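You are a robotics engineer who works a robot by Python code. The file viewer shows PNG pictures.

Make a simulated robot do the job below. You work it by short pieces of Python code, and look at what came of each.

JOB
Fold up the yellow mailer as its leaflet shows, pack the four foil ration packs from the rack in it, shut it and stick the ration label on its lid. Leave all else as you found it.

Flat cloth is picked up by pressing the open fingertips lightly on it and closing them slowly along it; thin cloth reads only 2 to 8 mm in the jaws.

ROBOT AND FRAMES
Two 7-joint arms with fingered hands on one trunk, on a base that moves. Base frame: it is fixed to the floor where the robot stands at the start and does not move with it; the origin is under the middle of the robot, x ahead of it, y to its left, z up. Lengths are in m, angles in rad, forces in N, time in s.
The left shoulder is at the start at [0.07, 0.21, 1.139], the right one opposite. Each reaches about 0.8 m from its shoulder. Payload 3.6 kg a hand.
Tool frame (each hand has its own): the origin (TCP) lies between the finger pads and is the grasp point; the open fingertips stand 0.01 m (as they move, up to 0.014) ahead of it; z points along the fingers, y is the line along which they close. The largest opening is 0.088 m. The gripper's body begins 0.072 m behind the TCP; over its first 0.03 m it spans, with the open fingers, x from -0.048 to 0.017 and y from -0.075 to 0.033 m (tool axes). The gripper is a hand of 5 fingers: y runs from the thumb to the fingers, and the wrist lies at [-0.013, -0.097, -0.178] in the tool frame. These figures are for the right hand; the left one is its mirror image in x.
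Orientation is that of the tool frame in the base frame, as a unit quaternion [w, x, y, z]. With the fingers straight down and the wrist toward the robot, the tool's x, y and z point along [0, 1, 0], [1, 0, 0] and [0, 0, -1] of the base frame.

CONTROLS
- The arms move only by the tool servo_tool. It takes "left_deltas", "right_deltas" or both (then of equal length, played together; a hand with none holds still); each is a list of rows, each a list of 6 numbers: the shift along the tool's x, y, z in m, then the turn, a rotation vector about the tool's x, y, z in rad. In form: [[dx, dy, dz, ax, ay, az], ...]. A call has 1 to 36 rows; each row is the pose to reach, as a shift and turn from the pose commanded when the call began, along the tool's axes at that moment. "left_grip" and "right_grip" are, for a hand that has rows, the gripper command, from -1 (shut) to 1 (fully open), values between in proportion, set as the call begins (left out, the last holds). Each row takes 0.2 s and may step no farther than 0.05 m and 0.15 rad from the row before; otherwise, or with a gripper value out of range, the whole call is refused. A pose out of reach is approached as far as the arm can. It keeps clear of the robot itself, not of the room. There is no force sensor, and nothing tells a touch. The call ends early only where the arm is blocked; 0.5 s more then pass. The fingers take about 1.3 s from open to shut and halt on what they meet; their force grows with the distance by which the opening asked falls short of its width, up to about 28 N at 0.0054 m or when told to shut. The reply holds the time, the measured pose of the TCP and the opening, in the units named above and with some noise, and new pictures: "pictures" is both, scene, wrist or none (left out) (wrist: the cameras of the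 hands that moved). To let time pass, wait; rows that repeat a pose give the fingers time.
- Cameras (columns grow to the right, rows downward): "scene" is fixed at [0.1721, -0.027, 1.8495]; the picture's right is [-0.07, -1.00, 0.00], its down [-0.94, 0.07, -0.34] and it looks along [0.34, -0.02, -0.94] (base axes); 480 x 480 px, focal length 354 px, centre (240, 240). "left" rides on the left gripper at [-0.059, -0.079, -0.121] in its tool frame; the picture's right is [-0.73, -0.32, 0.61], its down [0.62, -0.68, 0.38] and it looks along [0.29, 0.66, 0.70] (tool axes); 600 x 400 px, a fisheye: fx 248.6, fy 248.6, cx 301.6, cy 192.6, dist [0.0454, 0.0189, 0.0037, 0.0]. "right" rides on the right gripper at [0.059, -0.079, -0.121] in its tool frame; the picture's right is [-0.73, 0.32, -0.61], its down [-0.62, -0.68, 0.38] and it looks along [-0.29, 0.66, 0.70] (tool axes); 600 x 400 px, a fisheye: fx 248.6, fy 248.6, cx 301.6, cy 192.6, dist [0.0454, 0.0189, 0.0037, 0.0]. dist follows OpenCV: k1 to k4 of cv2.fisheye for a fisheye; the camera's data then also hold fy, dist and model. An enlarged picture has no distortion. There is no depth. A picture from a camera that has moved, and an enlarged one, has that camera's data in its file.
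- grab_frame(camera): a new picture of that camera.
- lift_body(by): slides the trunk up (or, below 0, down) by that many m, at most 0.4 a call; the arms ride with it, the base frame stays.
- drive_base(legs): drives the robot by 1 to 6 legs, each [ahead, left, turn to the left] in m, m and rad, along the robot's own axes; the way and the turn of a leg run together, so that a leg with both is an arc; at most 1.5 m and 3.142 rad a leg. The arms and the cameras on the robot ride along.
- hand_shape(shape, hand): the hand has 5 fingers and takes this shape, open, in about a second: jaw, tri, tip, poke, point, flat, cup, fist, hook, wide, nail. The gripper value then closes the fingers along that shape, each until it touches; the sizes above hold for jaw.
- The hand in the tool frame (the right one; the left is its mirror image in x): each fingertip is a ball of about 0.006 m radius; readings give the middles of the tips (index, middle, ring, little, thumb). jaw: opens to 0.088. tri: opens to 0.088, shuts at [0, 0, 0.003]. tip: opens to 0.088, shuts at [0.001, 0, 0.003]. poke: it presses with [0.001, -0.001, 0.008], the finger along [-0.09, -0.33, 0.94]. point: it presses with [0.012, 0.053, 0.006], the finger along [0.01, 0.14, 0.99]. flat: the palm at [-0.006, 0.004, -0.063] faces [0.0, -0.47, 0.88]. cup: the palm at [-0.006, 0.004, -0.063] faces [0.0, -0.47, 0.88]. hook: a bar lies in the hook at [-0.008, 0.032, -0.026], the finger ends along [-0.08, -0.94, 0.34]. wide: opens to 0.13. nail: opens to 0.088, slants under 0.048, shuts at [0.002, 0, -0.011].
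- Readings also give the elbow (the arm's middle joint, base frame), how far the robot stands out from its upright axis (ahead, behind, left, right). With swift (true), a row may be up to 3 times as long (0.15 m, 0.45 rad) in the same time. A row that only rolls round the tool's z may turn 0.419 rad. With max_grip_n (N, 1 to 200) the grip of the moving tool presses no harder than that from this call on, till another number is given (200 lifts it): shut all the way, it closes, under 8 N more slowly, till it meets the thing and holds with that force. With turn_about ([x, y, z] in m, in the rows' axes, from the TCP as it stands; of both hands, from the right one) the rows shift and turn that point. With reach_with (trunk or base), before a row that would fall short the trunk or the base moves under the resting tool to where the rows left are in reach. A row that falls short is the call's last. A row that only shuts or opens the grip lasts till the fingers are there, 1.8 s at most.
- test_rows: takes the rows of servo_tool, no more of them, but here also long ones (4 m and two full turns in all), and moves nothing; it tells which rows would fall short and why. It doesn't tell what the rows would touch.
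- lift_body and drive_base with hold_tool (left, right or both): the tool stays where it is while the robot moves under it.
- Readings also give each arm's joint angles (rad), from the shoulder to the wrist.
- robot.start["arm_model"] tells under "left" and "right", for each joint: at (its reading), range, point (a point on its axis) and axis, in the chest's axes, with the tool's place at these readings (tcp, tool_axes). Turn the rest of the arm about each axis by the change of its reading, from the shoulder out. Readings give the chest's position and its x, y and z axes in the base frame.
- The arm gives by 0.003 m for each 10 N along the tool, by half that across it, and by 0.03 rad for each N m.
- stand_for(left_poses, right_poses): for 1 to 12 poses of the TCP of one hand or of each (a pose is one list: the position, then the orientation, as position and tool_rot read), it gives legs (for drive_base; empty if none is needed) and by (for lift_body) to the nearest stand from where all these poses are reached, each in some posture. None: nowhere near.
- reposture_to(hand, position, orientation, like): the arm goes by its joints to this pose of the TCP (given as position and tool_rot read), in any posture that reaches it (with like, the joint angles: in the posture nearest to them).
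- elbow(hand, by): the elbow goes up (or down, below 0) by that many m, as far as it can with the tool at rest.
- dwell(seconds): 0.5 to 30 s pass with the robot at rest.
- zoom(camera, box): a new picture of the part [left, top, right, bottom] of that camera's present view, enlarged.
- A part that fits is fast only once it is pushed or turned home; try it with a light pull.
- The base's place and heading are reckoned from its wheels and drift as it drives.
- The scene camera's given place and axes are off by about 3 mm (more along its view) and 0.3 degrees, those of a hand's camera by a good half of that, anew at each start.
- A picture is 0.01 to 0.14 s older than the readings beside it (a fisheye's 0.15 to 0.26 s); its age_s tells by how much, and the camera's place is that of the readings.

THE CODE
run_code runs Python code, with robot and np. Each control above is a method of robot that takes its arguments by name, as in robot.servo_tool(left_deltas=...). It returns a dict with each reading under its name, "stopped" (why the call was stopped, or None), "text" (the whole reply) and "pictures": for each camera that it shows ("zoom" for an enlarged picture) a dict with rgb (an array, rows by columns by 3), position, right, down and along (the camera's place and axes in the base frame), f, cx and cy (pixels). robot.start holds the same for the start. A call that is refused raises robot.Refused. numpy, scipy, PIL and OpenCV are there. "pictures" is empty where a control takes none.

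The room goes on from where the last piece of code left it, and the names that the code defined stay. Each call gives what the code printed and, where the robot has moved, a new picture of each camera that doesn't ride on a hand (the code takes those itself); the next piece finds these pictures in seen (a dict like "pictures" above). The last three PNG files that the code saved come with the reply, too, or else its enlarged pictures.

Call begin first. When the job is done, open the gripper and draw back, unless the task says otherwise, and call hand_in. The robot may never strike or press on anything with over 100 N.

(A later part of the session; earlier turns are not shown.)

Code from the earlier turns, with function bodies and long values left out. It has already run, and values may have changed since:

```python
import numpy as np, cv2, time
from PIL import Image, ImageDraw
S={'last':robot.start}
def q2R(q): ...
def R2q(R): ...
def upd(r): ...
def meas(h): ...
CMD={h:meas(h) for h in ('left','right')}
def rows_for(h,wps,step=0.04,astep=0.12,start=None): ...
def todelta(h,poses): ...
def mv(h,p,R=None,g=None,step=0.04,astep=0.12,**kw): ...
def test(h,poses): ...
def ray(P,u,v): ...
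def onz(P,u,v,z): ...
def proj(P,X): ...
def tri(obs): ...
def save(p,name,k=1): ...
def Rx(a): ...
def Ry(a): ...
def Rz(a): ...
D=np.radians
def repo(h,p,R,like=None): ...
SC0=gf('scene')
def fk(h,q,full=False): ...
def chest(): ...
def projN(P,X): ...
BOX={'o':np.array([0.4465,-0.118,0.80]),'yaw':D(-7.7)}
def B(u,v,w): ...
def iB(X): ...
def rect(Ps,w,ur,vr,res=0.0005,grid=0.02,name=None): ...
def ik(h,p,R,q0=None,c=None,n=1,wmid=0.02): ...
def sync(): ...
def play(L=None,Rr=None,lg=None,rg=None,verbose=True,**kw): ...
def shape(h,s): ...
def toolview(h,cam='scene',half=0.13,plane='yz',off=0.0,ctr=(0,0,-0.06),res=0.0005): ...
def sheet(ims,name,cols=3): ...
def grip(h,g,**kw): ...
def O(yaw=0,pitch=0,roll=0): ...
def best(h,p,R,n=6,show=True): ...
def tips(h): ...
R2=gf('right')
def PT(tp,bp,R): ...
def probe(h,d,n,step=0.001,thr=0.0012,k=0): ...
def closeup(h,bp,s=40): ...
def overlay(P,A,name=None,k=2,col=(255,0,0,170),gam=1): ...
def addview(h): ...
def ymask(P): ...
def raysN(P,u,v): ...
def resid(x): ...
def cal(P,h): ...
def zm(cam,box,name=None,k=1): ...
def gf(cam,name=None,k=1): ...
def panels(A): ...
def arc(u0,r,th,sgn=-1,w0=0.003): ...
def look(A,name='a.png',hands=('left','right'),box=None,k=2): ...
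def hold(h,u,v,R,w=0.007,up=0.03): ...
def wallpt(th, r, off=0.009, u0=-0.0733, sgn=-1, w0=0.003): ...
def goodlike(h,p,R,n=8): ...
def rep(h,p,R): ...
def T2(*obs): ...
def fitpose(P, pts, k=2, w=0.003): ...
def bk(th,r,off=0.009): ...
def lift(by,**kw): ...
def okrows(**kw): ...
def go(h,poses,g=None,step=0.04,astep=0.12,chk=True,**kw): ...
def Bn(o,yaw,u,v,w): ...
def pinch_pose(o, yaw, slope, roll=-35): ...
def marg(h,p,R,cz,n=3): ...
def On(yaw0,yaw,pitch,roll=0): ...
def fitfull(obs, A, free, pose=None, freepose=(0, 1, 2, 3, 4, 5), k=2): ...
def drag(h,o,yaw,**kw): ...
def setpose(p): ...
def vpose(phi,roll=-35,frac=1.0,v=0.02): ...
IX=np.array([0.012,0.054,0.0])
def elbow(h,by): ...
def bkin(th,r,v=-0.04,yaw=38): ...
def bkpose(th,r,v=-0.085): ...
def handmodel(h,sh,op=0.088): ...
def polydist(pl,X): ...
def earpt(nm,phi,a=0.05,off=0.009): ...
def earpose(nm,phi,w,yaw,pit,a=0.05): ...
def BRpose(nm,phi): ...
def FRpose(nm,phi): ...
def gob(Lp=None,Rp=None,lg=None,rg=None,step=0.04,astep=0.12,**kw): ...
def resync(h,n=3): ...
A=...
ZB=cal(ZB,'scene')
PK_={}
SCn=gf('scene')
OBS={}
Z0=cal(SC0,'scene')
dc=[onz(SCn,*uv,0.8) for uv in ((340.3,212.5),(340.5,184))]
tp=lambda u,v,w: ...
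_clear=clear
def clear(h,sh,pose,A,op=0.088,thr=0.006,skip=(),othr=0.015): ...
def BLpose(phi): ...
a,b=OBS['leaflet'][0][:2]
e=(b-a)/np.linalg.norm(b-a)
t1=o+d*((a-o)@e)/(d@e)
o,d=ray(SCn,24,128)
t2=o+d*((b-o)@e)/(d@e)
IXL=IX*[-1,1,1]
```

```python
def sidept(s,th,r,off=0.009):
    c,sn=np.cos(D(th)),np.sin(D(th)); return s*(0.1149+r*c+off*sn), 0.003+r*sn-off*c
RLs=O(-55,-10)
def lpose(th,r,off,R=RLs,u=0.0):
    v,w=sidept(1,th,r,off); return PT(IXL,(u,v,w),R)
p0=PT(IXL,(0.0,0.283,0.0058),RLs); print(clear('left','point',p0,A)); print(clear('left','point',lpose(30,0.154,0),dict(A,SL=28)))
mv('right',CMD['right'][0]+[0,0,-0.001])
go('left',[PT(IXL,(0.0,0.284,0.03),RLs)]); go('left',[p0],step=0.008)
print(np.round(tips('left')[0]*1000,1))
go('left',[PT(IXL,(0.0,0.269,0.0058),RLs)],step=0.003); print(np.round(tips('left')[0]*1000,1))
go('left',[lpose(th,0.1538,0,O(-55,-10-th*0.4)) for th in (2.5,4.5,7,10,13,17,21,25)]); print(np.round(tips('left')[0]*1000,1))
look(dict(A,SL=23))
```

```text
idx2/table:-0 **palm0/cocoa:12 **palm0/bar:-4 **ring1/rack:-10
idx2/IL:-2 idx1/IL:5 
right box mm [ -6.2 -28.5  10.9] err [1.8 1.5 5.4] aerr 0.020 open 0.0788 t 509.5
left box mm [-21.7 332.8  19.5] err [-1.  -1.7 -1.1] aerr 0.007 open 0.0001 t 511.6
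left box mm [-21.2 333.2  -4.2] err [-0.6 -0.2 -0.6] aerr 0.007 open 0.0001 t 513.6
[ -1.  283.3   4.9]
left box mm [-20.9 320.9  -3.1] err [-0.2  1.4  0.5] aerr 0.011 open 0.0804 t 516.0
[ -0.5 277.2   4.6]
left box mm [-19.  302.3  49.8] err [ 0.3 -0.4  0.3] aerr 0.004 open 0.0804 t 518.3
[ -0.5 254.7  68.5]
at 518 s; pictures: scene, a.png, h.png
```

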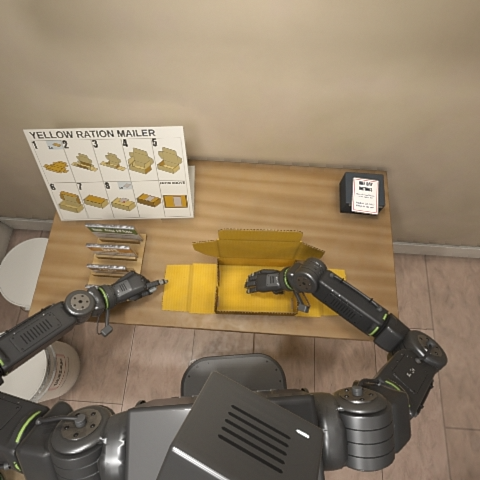

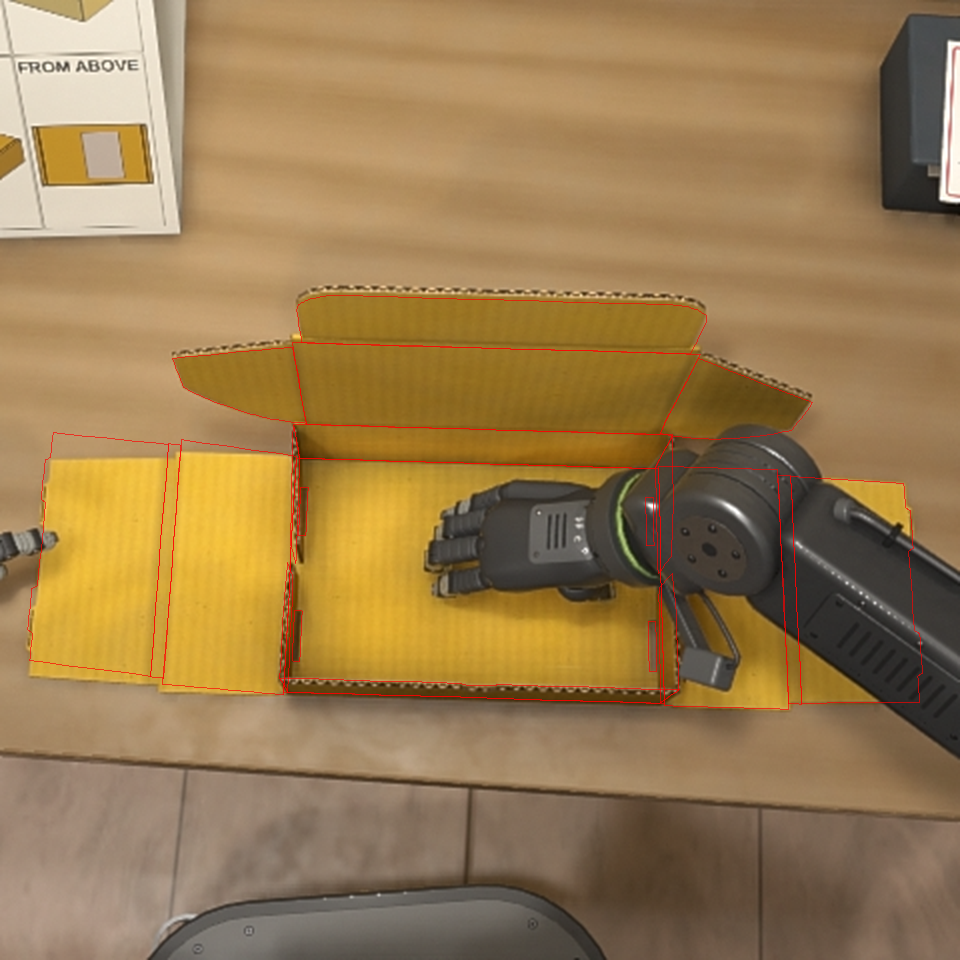

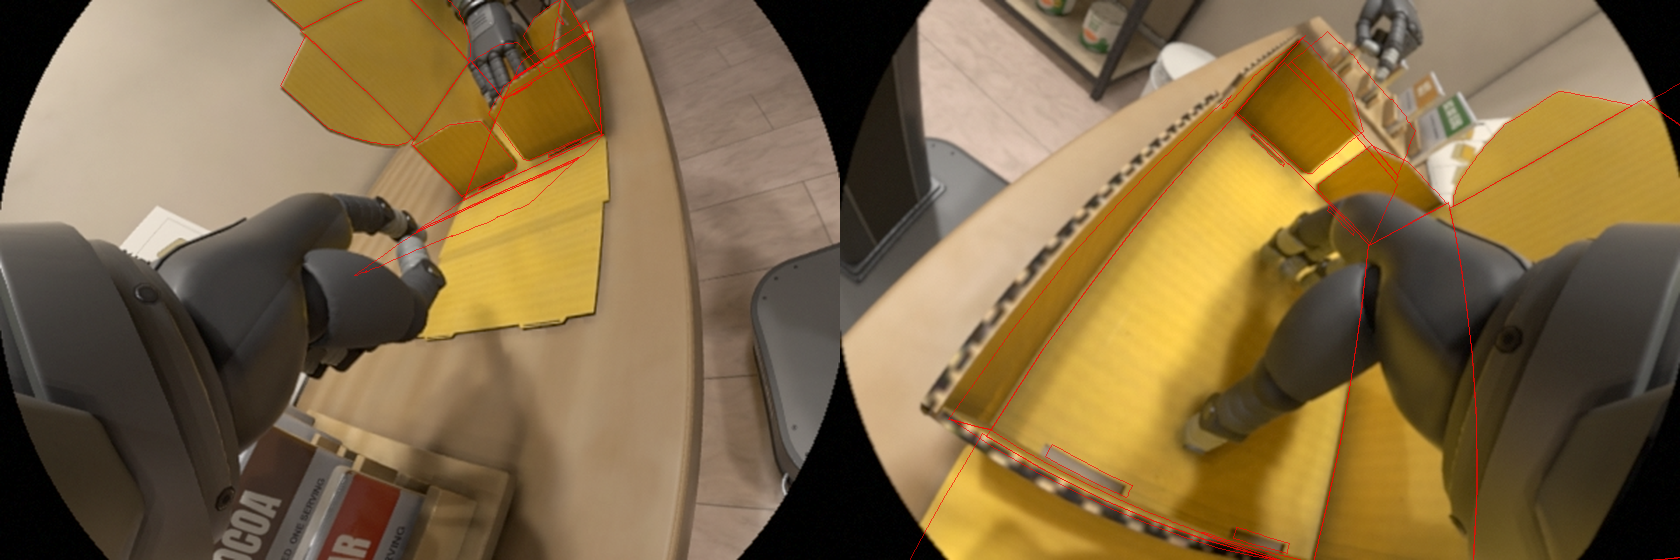

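```python
go('left',[PT(IXL,(-0.09,0.22,0.07),O(-70,-10))])
ZB2=zm('scene',[75,215,165,305])
a=Image.fromarray(ZB['rgb']); b=Image.fromarray(ZB2['rgb']); sheet([a,b,Image.blend(a,b,0.5)],'a.png',3)
```

```text
left box mm [-95.7 273.4  59.9] err [ 1.2 -0.7 -0.7] aerr 0.006 open 0.0804 t 519.7
at 520 s; pictures: scene, a.png
```

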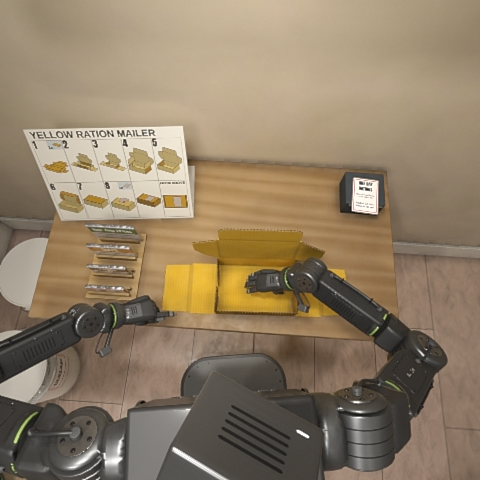

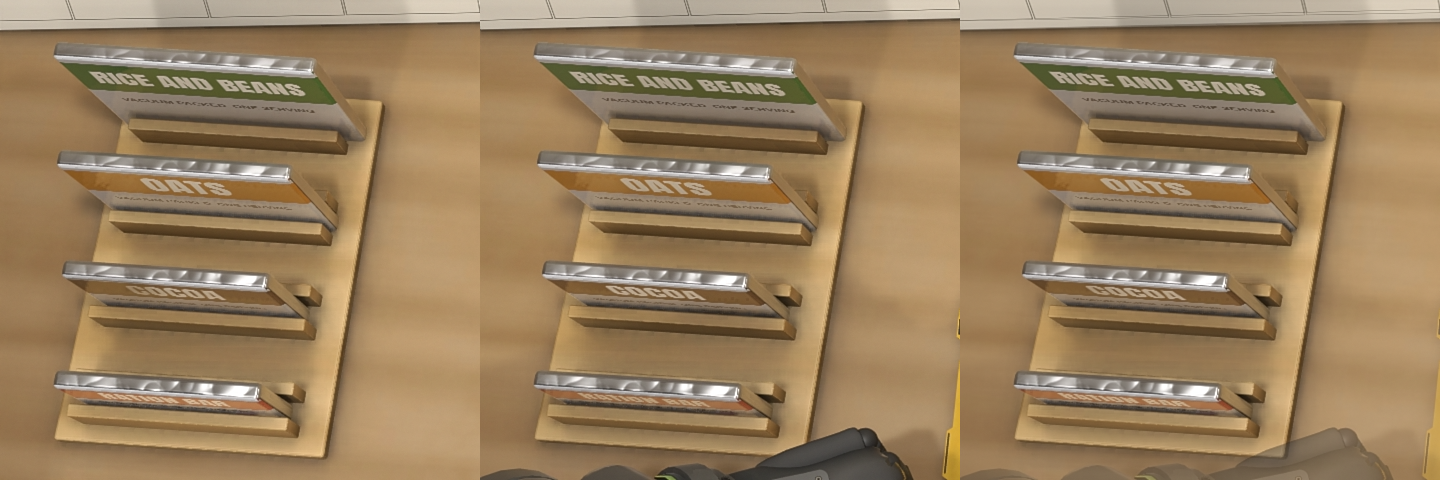

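```python
rk=OBS['rack'][0].copy(); OBS['rack']=(np.c_[rk[:,:2],np.full(4,0.805)],0.004)
c=rk.mean(0); OBS['rails']=(np.c_[c[:2]+(rk[:,:2]-c[:2])*0.85,np.full(4,0.821)],0.006)
def obsmin(h,rows,ignore=()):
    sh=S['last'][h+'_shape']; sh={'nail':'tip'}.get(sh,sh); N,X=handmodel(h,sh,S['last'][h+'_opening']); worst=(1,None)
    for p,R in rows[::2]+rows[-1:]:
        W=X[:,:3]@R.T+p
        for nm,(pl,t) in OBS.items():
            if nm in ignore: continue
            if np.linalg.norm(W-pl.mean(0),axis=1).min()>np.linalg.norm(pl-pl.mean(0),axis=1).max()+0.06: continue
            d=polydist(pl,W)-X[:,3]-t; i=np.argmin(d)
            if d[i]<worst[0]: worst=(d[i],(N[i],nm))
    return worst
def go(h,poses,g=None,step=0.04,astep=0.12,chk=True,ignore=(),**kw):
    rows=rows_for(h,poses,step,astep)
    w=obsmin(h,rows,ignore)
    if w[0]<0.005: raise RuntimeError('obstacle %s %.0f mm'%(w[1],w[0]*1000))
    if chk and not okrows(**{h:rows}): raise RuntimeError('unreachable')
    r=play(L=rows,lg=g,**kw) if h=='left' else play(Rr=rows,rg=g,**kw)
    if not S['ok']: raise RuntimeError('stopped')
    return r
go('left',[(B(-0.03,0.24,0.07),O(-75,-8))])
shape('left','nail'); grip('left',0.0); print(S['last']['left_fingertips'])
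THL=np.array(S['last']['left_fingertips'][4])
RLs=O(-78,-8)
def lpose(th,r,off,R=RLs,u=0.0):
    v,w=sidept(1,th,r,off); return PT(THL,(u,v,w),R)
go('left',[PT(THL,(0.0,0.282,0.025),RLs)]); go('left',[PT(THL,(0.0,0.280,0.0065),RLs)],step=0.006)
print(np.round(tips('left')[[0,4]]*1000,1))
```

```text
left box mm [-30.1 238.7  70.1] err [-0.1 -1.3  0.1] aerr 0.006 open 0.0804 t 520.6
left nail [[-0.0009, 0.0498, 0.0024], [0.0078, -0.0033, -0.0399], [0.0207, -0.0067, -0.048], [0.0306, -0.0082, -0.0526], [-0.0007, -0.047, 0.0016]] 0.0831 None
left box mm [-29.8 238.8  69.9] err [ 0.2 -1.2 -0.1] aerr 0.006 open 0.0438 t 523.8
[[0.0, 0.0275, -0.0097], [0.0073, -0.0024, -0.0382], [0.0198, -0.0064, -0.0459], [0.0293, -0.0066, -0.052], [0.0, -0.0279, -0.0122]]
left box mm [  3.5 253.1  15.9] err [-2.6 -0.2 -0.9] aerr 0.006 open 0.0439 t 525.6
left box mm [  3.9 252.5  -0.9] err [-2.2  1.1  0.8] aerr 0.004 open 0.0439 t 526.9
[[  9.3 227.2  12.6]
 [ -2.3 281.1   7.2]]
at 527 s; pictures: scene
```

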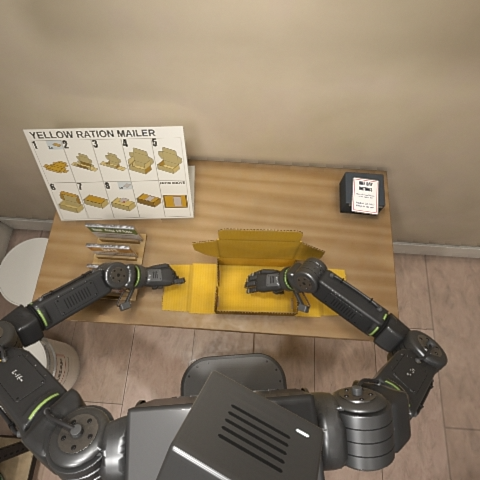

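```python
go('left',[PT(THL,(0.0,0.278,0.0052),RLs),PT(THL,(0.0,0.268,0.0052),RLs)],step=0.003); print(np.round(tips('left')[4]*1000,1))
go('left',[lpose(th,0.153,0,O(-78,-8-th*0.4)) for th in (2.5,4.5,7,10,13,17,21,25)]); print(np.round(tips('left')[4]*1000,1))
look(dict(A,SL=23))
```

```text
left box mm [  5.7 243.7   0.7] err [-0.4  4.4  3.7] aerr 0.004 open 0.0461 t 531.2
[ -1.6 274.7   7.3]
left box mm [  5.4 222.6  65.8] err [-0.9 -1.4  1.1] aerr 0.005 open 0.0436 t 534.2
[  0.1 252.5  68.8]
at 537 s; pictures: scene, a.png, h.png
```

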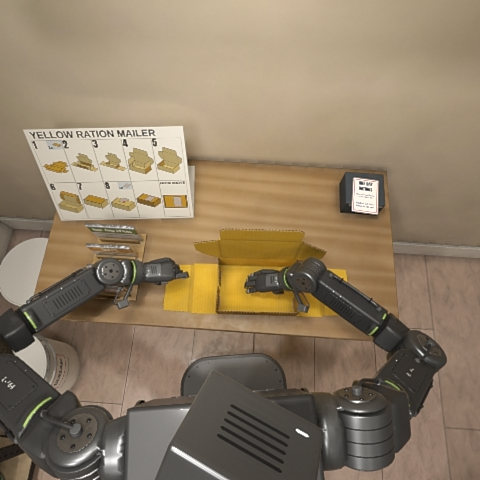

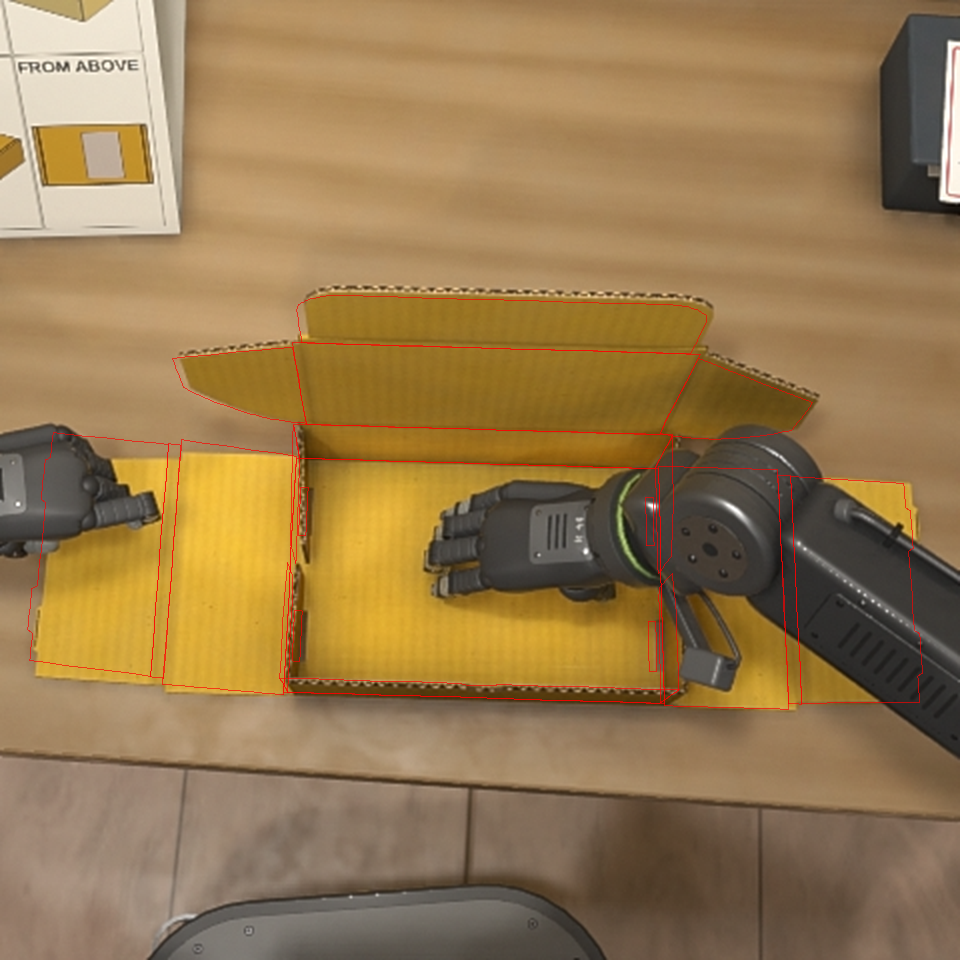

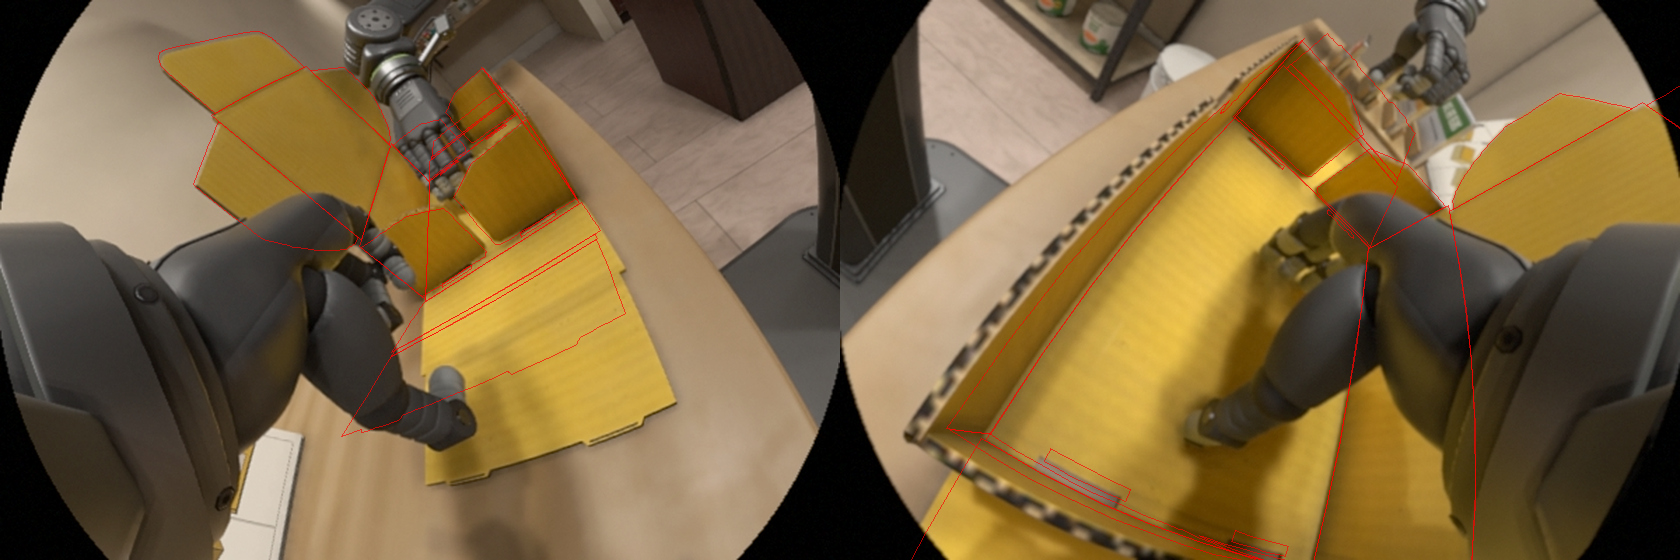

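```python
BOX['o']=B(0,-0.0037,0)
go('left',[PT(THL,(0.0,0.285,0.04),RLs),PT(THL,(0.0,0.282,0.012),RLs)]); go('left',[PT(THL,(0.0,0.279,0.0052),RLs),PT(THL,(0.0,0.269,0.0052),RLs)],step=0.003); print(np.round(tips('left')[4]*1000,1))
ims=[]
for v,w,pit in ((0.268,0.010,-11),(0.2665,0.016,-15),(0.264,0.023,-19),(0.260,0.031,-22)):
    go('left',[PT(THL,(0.0,v,w),O(-78,pit))],verbose=False); print(v,w,np.round(tips('left')[4]*1000,1))
    robot.dwell(seconds=0.5); ims.append(closeup('left',(0,v-0.01,w),90))
sheet(ims,'a.png',2)
```

```text
left box mm [  4.7 254.4   3.5] err [-1.4  1.1 -0.3] aerr 0.004 open 0.0436 t 540.3
left box mm [  6.2 244.   -0.1] err [0.1 3.7 2.9] aerr 0.008 open 0.0461 t 543.0
[ -0.5 276.    7.5]
0.268 0.01 [ -1.7 272.8   8.4]
0.2665 0.016 [  0.  270.9  14.7]
0.264 0.023 [ -0.3 269.   23.1]
0.26 0.031 [  0.1 267.8  30.9]
at 555 s; pictures: scene, a.png
```

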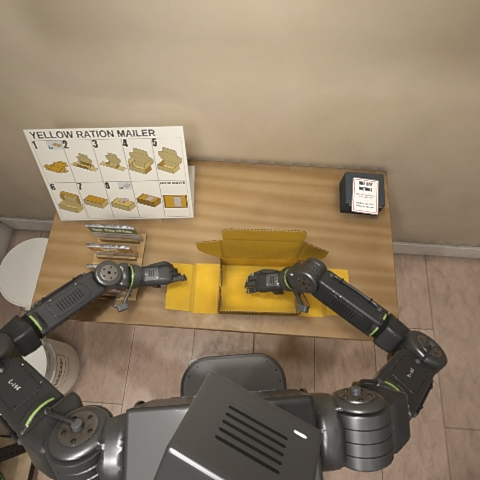

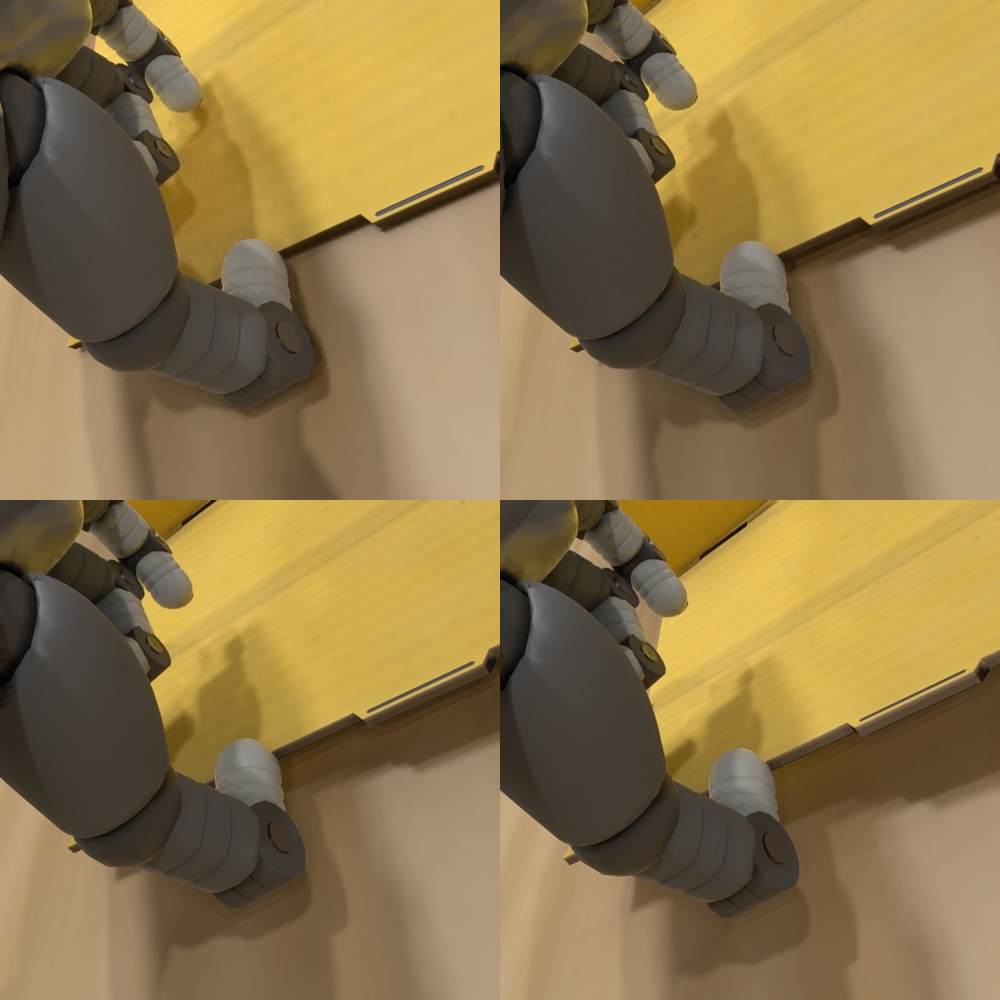

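```python
look(dict(A,SL=9))
```

```text
at 556 s; pictures: a.png, h.png
```

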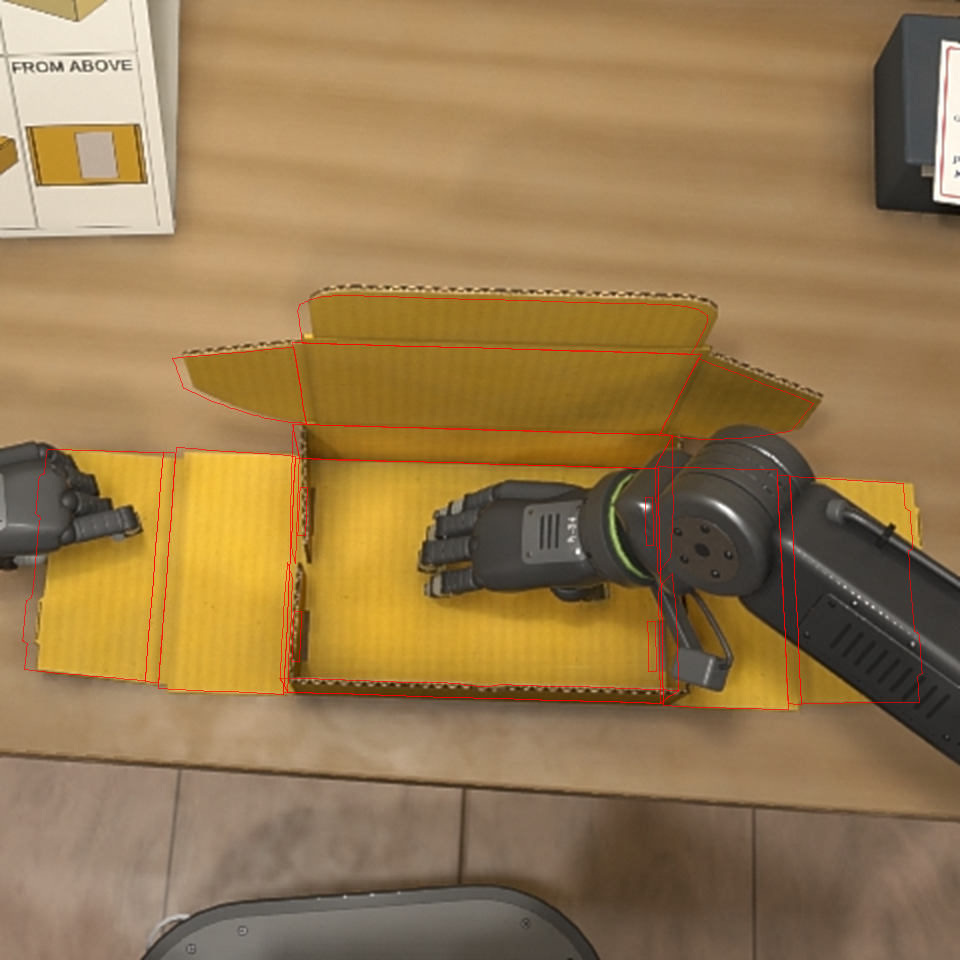

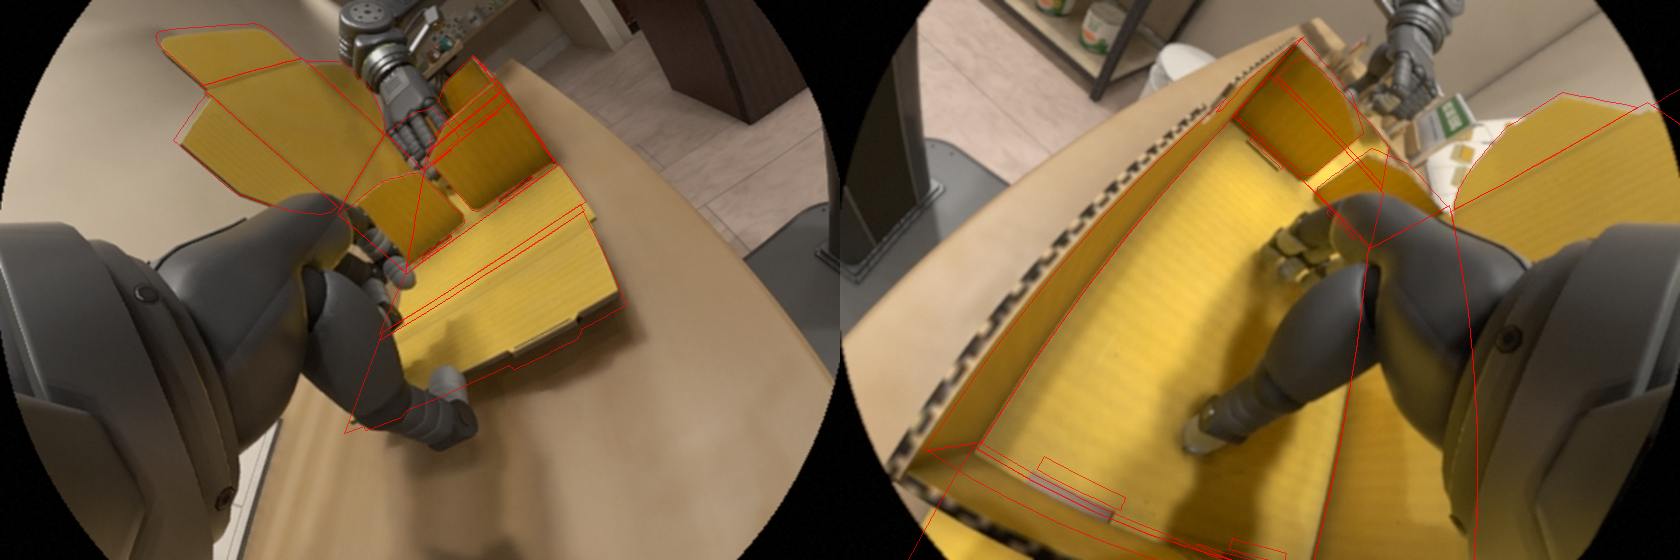

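```python
BOX['o']=B(0,-0.0045,0)
ps=[PT(THL,(0.0,0.194+0.076*np.cos(D(t)),0.003+0.076*np.sin(D(t))),O(-78,-22)) for t in (27,33,39,45)]
go('left',ps); robot.dwell(seconds=1)
go('left',[PT(THL,(0.0,0.262,0.062),O(-78,-20)),PT(THL,(-0.01,0.29,0.07),O(-75,-12))],step=0.01)
robot.dwell(seconds=0.5)
look(dict(A,RL=12,IL=12))
```

```text
left box mm [  4.9 222.7  59.9] err [-1.5  4.7  4. ] aerr 0.006 open 0.0436 t 557.3
left box mm [ -3.6 259.3  64.9] err [-1.3 -1.9  1. ] aerr 0.004 open 0.0437 t 561.4
at 563 s; pictures: scene, a.png, h.png
```

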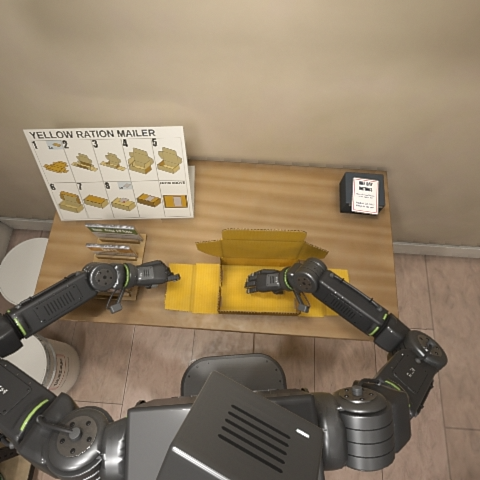

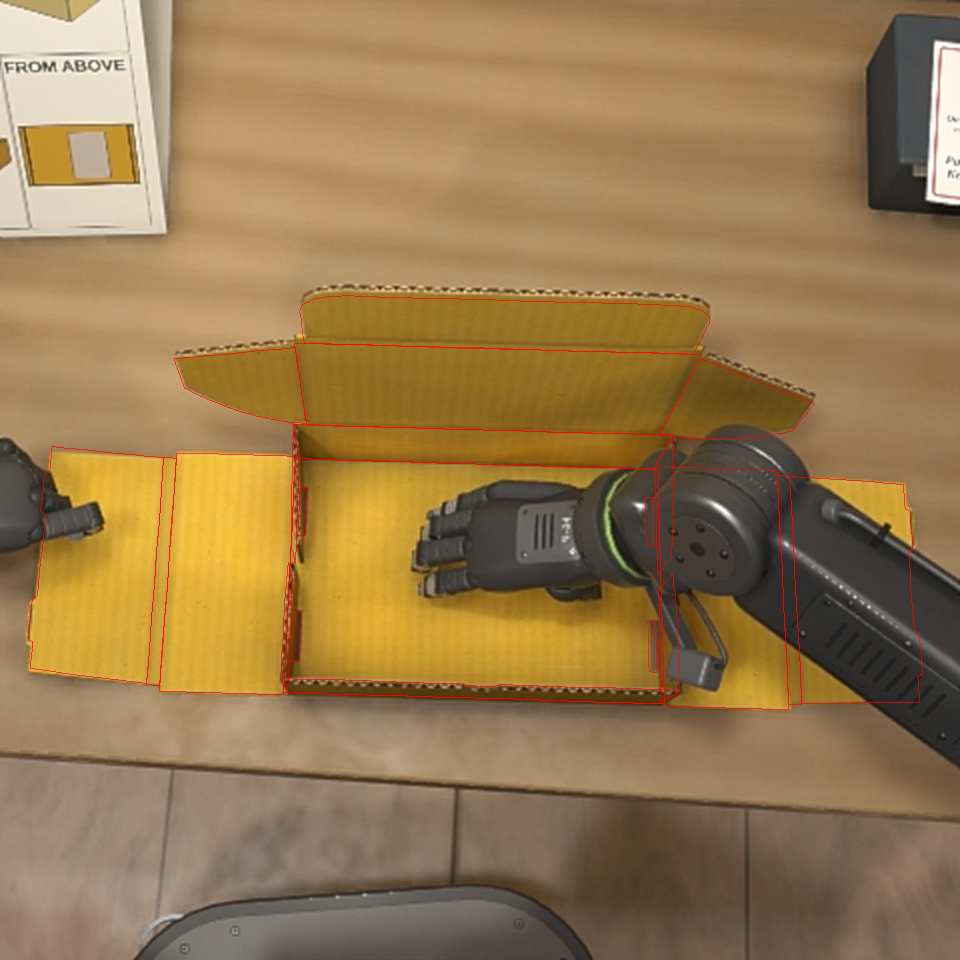

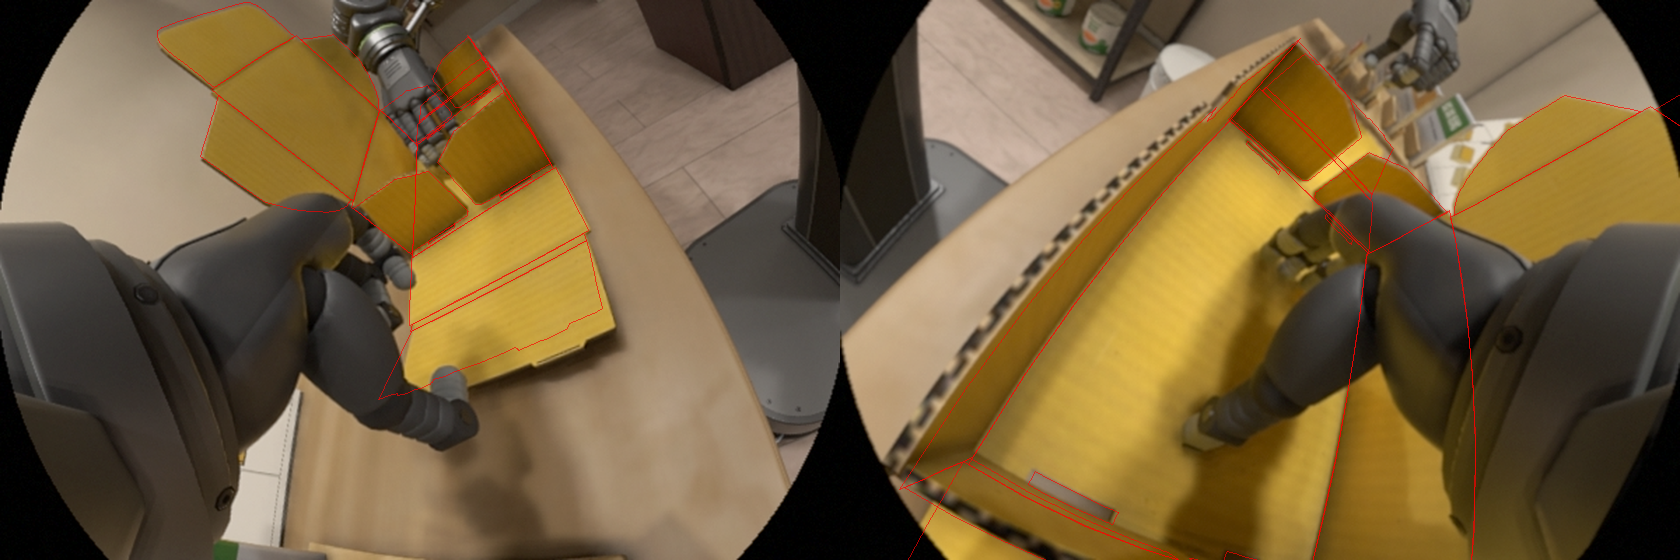

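```python
R=O(-80,-12)
go('left',[PT(THL,(0.0,0.283,0.03),R),PT(THL,(0.0,0.279,0.0085),R)],step=0.015)
go('left',[PT(THL,(0.0,0.256,0.0085),R)],step=0.008); print(np.round(tips('left')[[0,4]]*1000,1))
ps=[lpose(th,r,0,O(-80,pit)) for th,r,pit in ((7,0.1405,-13),(12,0.139,-15),(18,0.137,-17),(25,0.135,-18),(32,0.134,-18),(40,0.134,-18))]
go('left',ps); robot.dwell(seconds=0.5)
look(dict(A,SL=33,RL=12,IL=12))
```

```text
left box mm [  3.5 248.3   1.7] err [-1.6 -1.4 -0.7] aerr 0.002 open 0.0437 t 564.7
left box mm [  4.6 225.7   2.8] err [-0.5 -0.9  0.4] aerr 0.002 open 0.0437 t 566.7
[[  9.  201.3  18. ]
 [ -1.5 255.1   7.6]]
left box mm [  4.1 187.5  86.2] err [-1.1 -0.2  0. ] aerr 0.004 open 0.0441 t 569.4
at 570 s; pictures: scene, a.png, h.png
```

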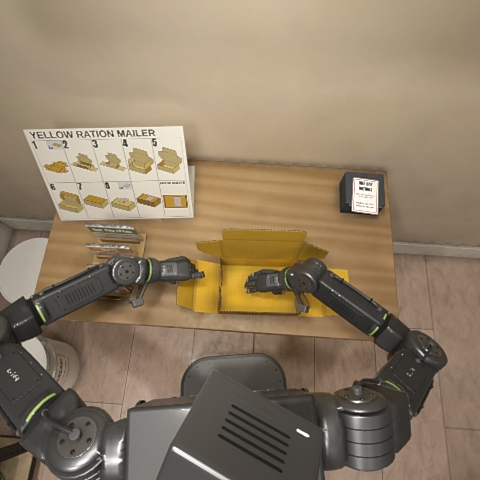

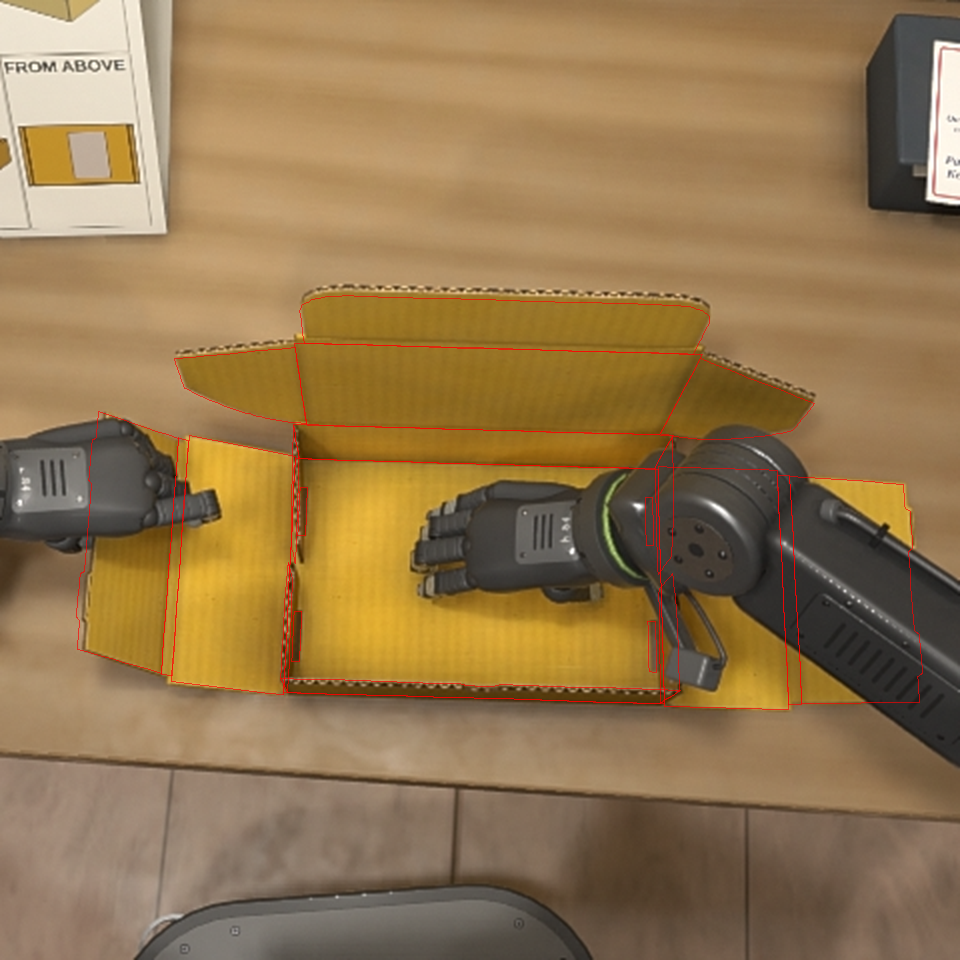

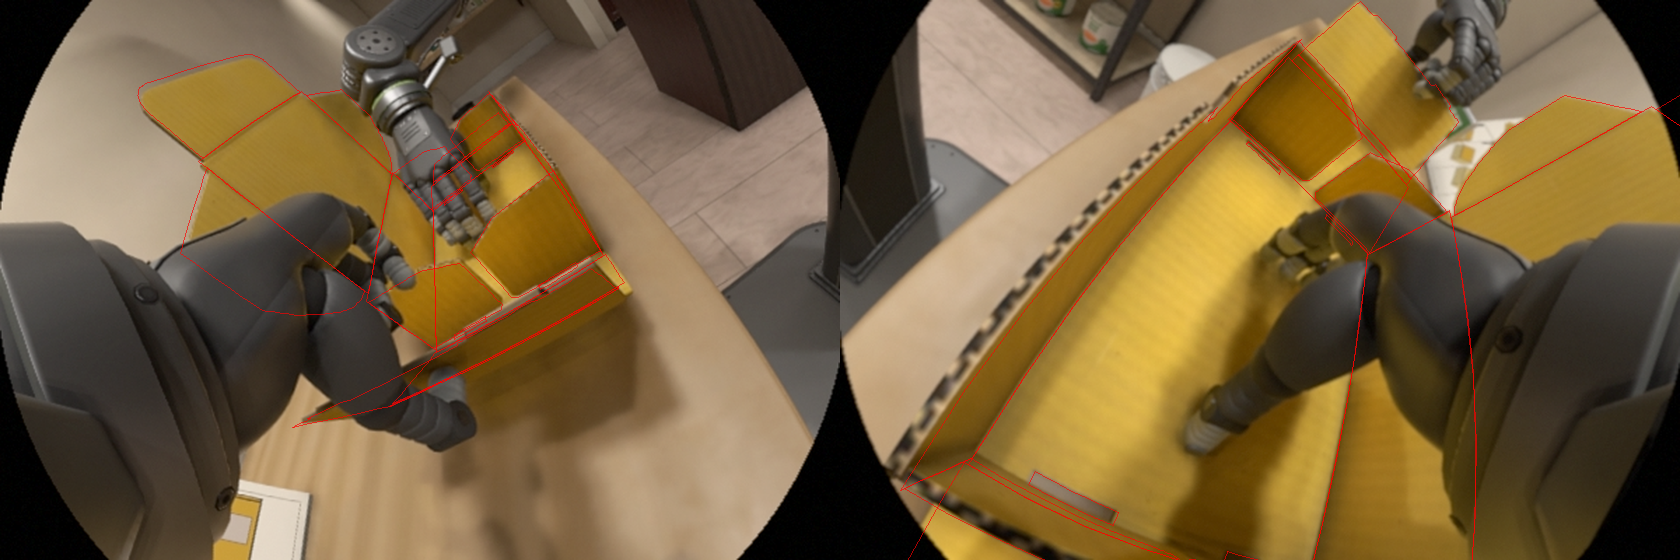

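```python
ps=[lpose(th,0.131,0,O(-82,-15)) for th in (48,56,64,72,80,88,94,100)]
go('left',ps); robot.dwell(seconds=2)
look(dict(A,SL=88,RL=17,IL=17))
```

```text
left box mm [  1.6  61.6 128.2] err [-2.6 -0.7  0.8] aerr 0.004 open 0.0439 t 572.8
at 578 s; pictures: scene, a.png, h.png
```

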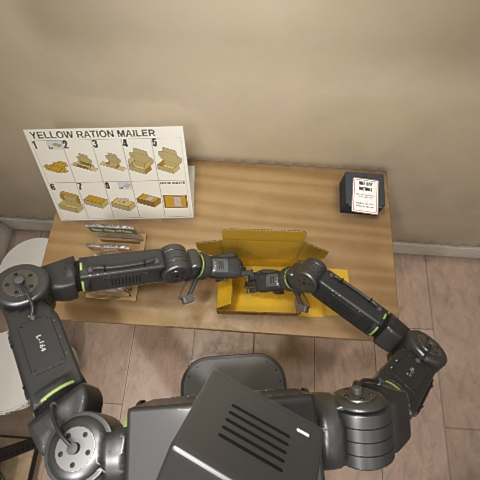

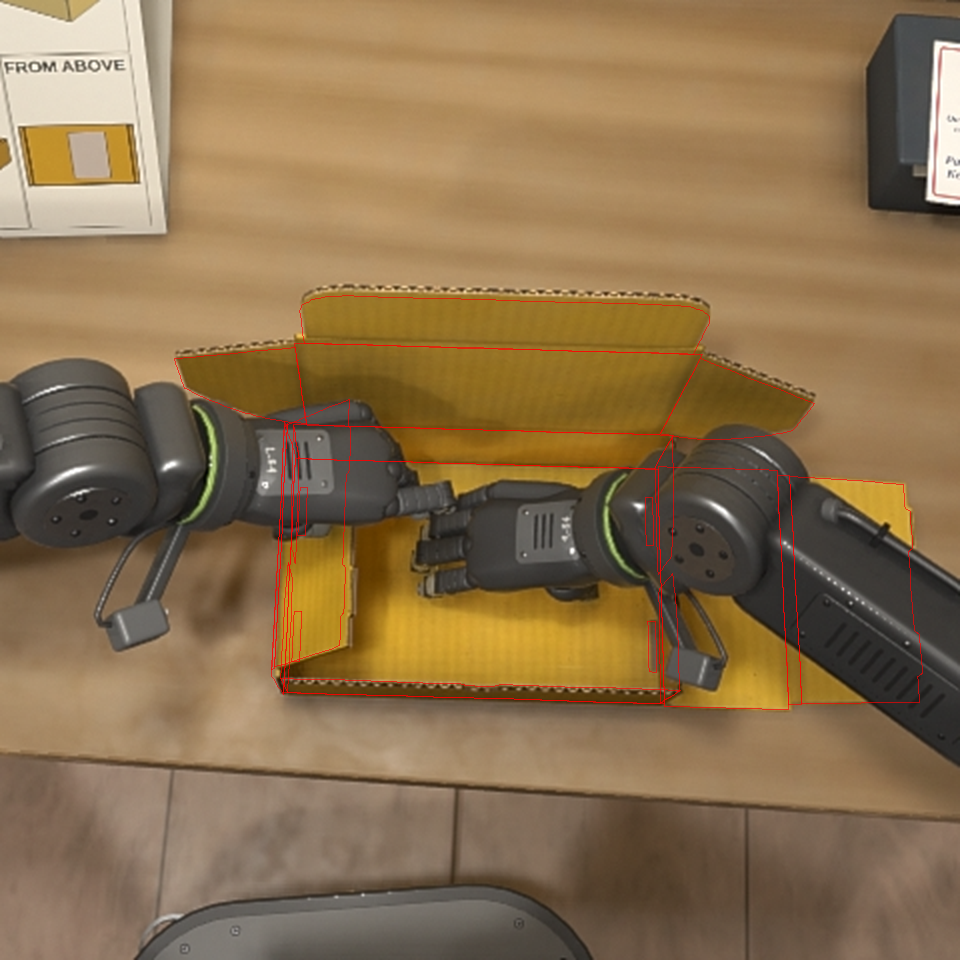

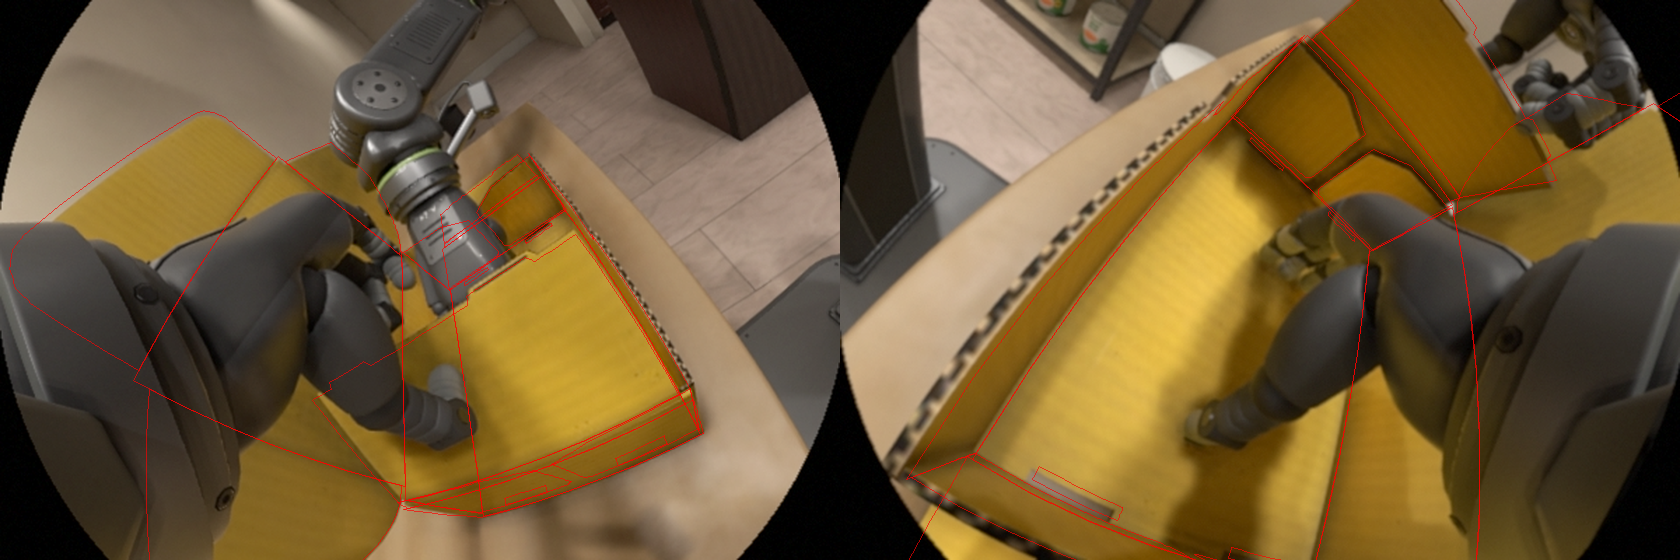

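```python
go('left',[lpose(th,0.133,0,O(-82,-15)) for th in (92,84,76,68,60,52)])
go('left',[PT(THL,(0.0,0.235,0.135),O(-82,-15)),PT(THL,(-0.005,0.27,0.18),O(-82,-15))])
shape('left','jaw')
print(clear('right','jaw',(B(-0.008,-0.038,0.011),O(88)),A))
hold('right',-0.008,-0.038,O(88),w=0.006,up=0.02)
tab={}
for g in (1,0.6,0.4,0.2,0,-0.2,-0.4,-0.6):
    grip('left',g,verbose=False); f=np.array(S['last']['left_fingertips']); tab[g]=f; print(g,S['last']['left_opening'],np.round(f*1000,1).tolist())
grip('left',0.5)
look(dict(A,SL=55,RL=10,IL=10))
```

```text
left box mm [  3.4 166.2 103.2] err [-0.8 -0.8 -0. ] aerr 0.005 open 0.0444 t 582.9
left box mm [ -1.1 239.1 176.8] err [-0.3 -1.1  1.4] aerr 0.005 open 0.0444 t 585.0
left jaw [[-0.0037, 0.0482, 0.0018], [0.009, 0.0469, 0.0019], [0.0231, 0.0439, 0.0009], [0.0369, 0.0411, -0.0122], [-0.0008, -0.0492, 0.0019]] 0.0793 None
idx2/floor:-1 mid2/floor:-1 thb2/floor:-0 ring2/floor:1 idx2/table:3 mid2/table:3 thb2/table:4 ring2/table:5 
right box mm [ -7.1 -36.5  11. ] err [0.9 1.5 5. ] aerr 0.019 open 0.0784 t 590.0
1 0.0875 [[-5.1, 49.2, 1.5], [9.3, 49.1, 2.8], [23.2, 49.6, 0.7], [35.8, 45.2, -15.6], [0.2, -50.5, 0.9]]
0.6 0.0689 [[-5.1, 40.8, 2.8], [9.1, 41.1, 2.0], [23.4, 41.7, -0.5], [35.9, 41.5, -13.7], [0.0, -42.2, 2.6]]
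0.4 0.064 [[-4.5, 36.8, 4.2], [9.1, 35.7, 3.6], [23.3, 37.0, 0.2], [35.8, 38.2, -11.3], [-0.6, -37.1, 2.9]]
0.2 0.0519 [[-5.3, 31.5, 3.0], [9.1, 31.7, 3.2], [22.6, 32.6, -0.3], [35.7, 33.9, -9.8], [0.0, -33.2, 1.9]]
0 0.0439 [[-5.8, 27.5, 3.4], [9.3, 27.8, 3.3], [23.5, 29.1, -0.2], [36.6, 29.5, -10.0], [-0.3, -28.4, 1.8]]
-0.2 0.0362 [[-4.8, 24.7, 3.2], [8.8, 24.0, 2.8], [22.2, 24.3, 0.0], [34.7, 25.7, -10.2], [0.2, -24.1, 1.9]]
-0.4 0.0264 [[-5.0, 18.7, 3.3], [9.2, 19.3, 2.8], [23.3, 19.4, -1.1], [35.6, 20.7, -9.9], [0.8, -19.8, 3.2]]
-0.6 0.0184 [[-5.1, 14.4, 2.9], [9.3, 13.8, 2.6], [23.6, 15.6, -0.2], [36.4, 17.2, -9.5], [-0.5, -12.6, 2.0]]
left box mm [ -1.9 239.2 175.9] err [-1.  -1.   0.5] aerr 0.002 open 0.0648 t 603.2
at 606 s; pictures: scene, a.png, h.png
```

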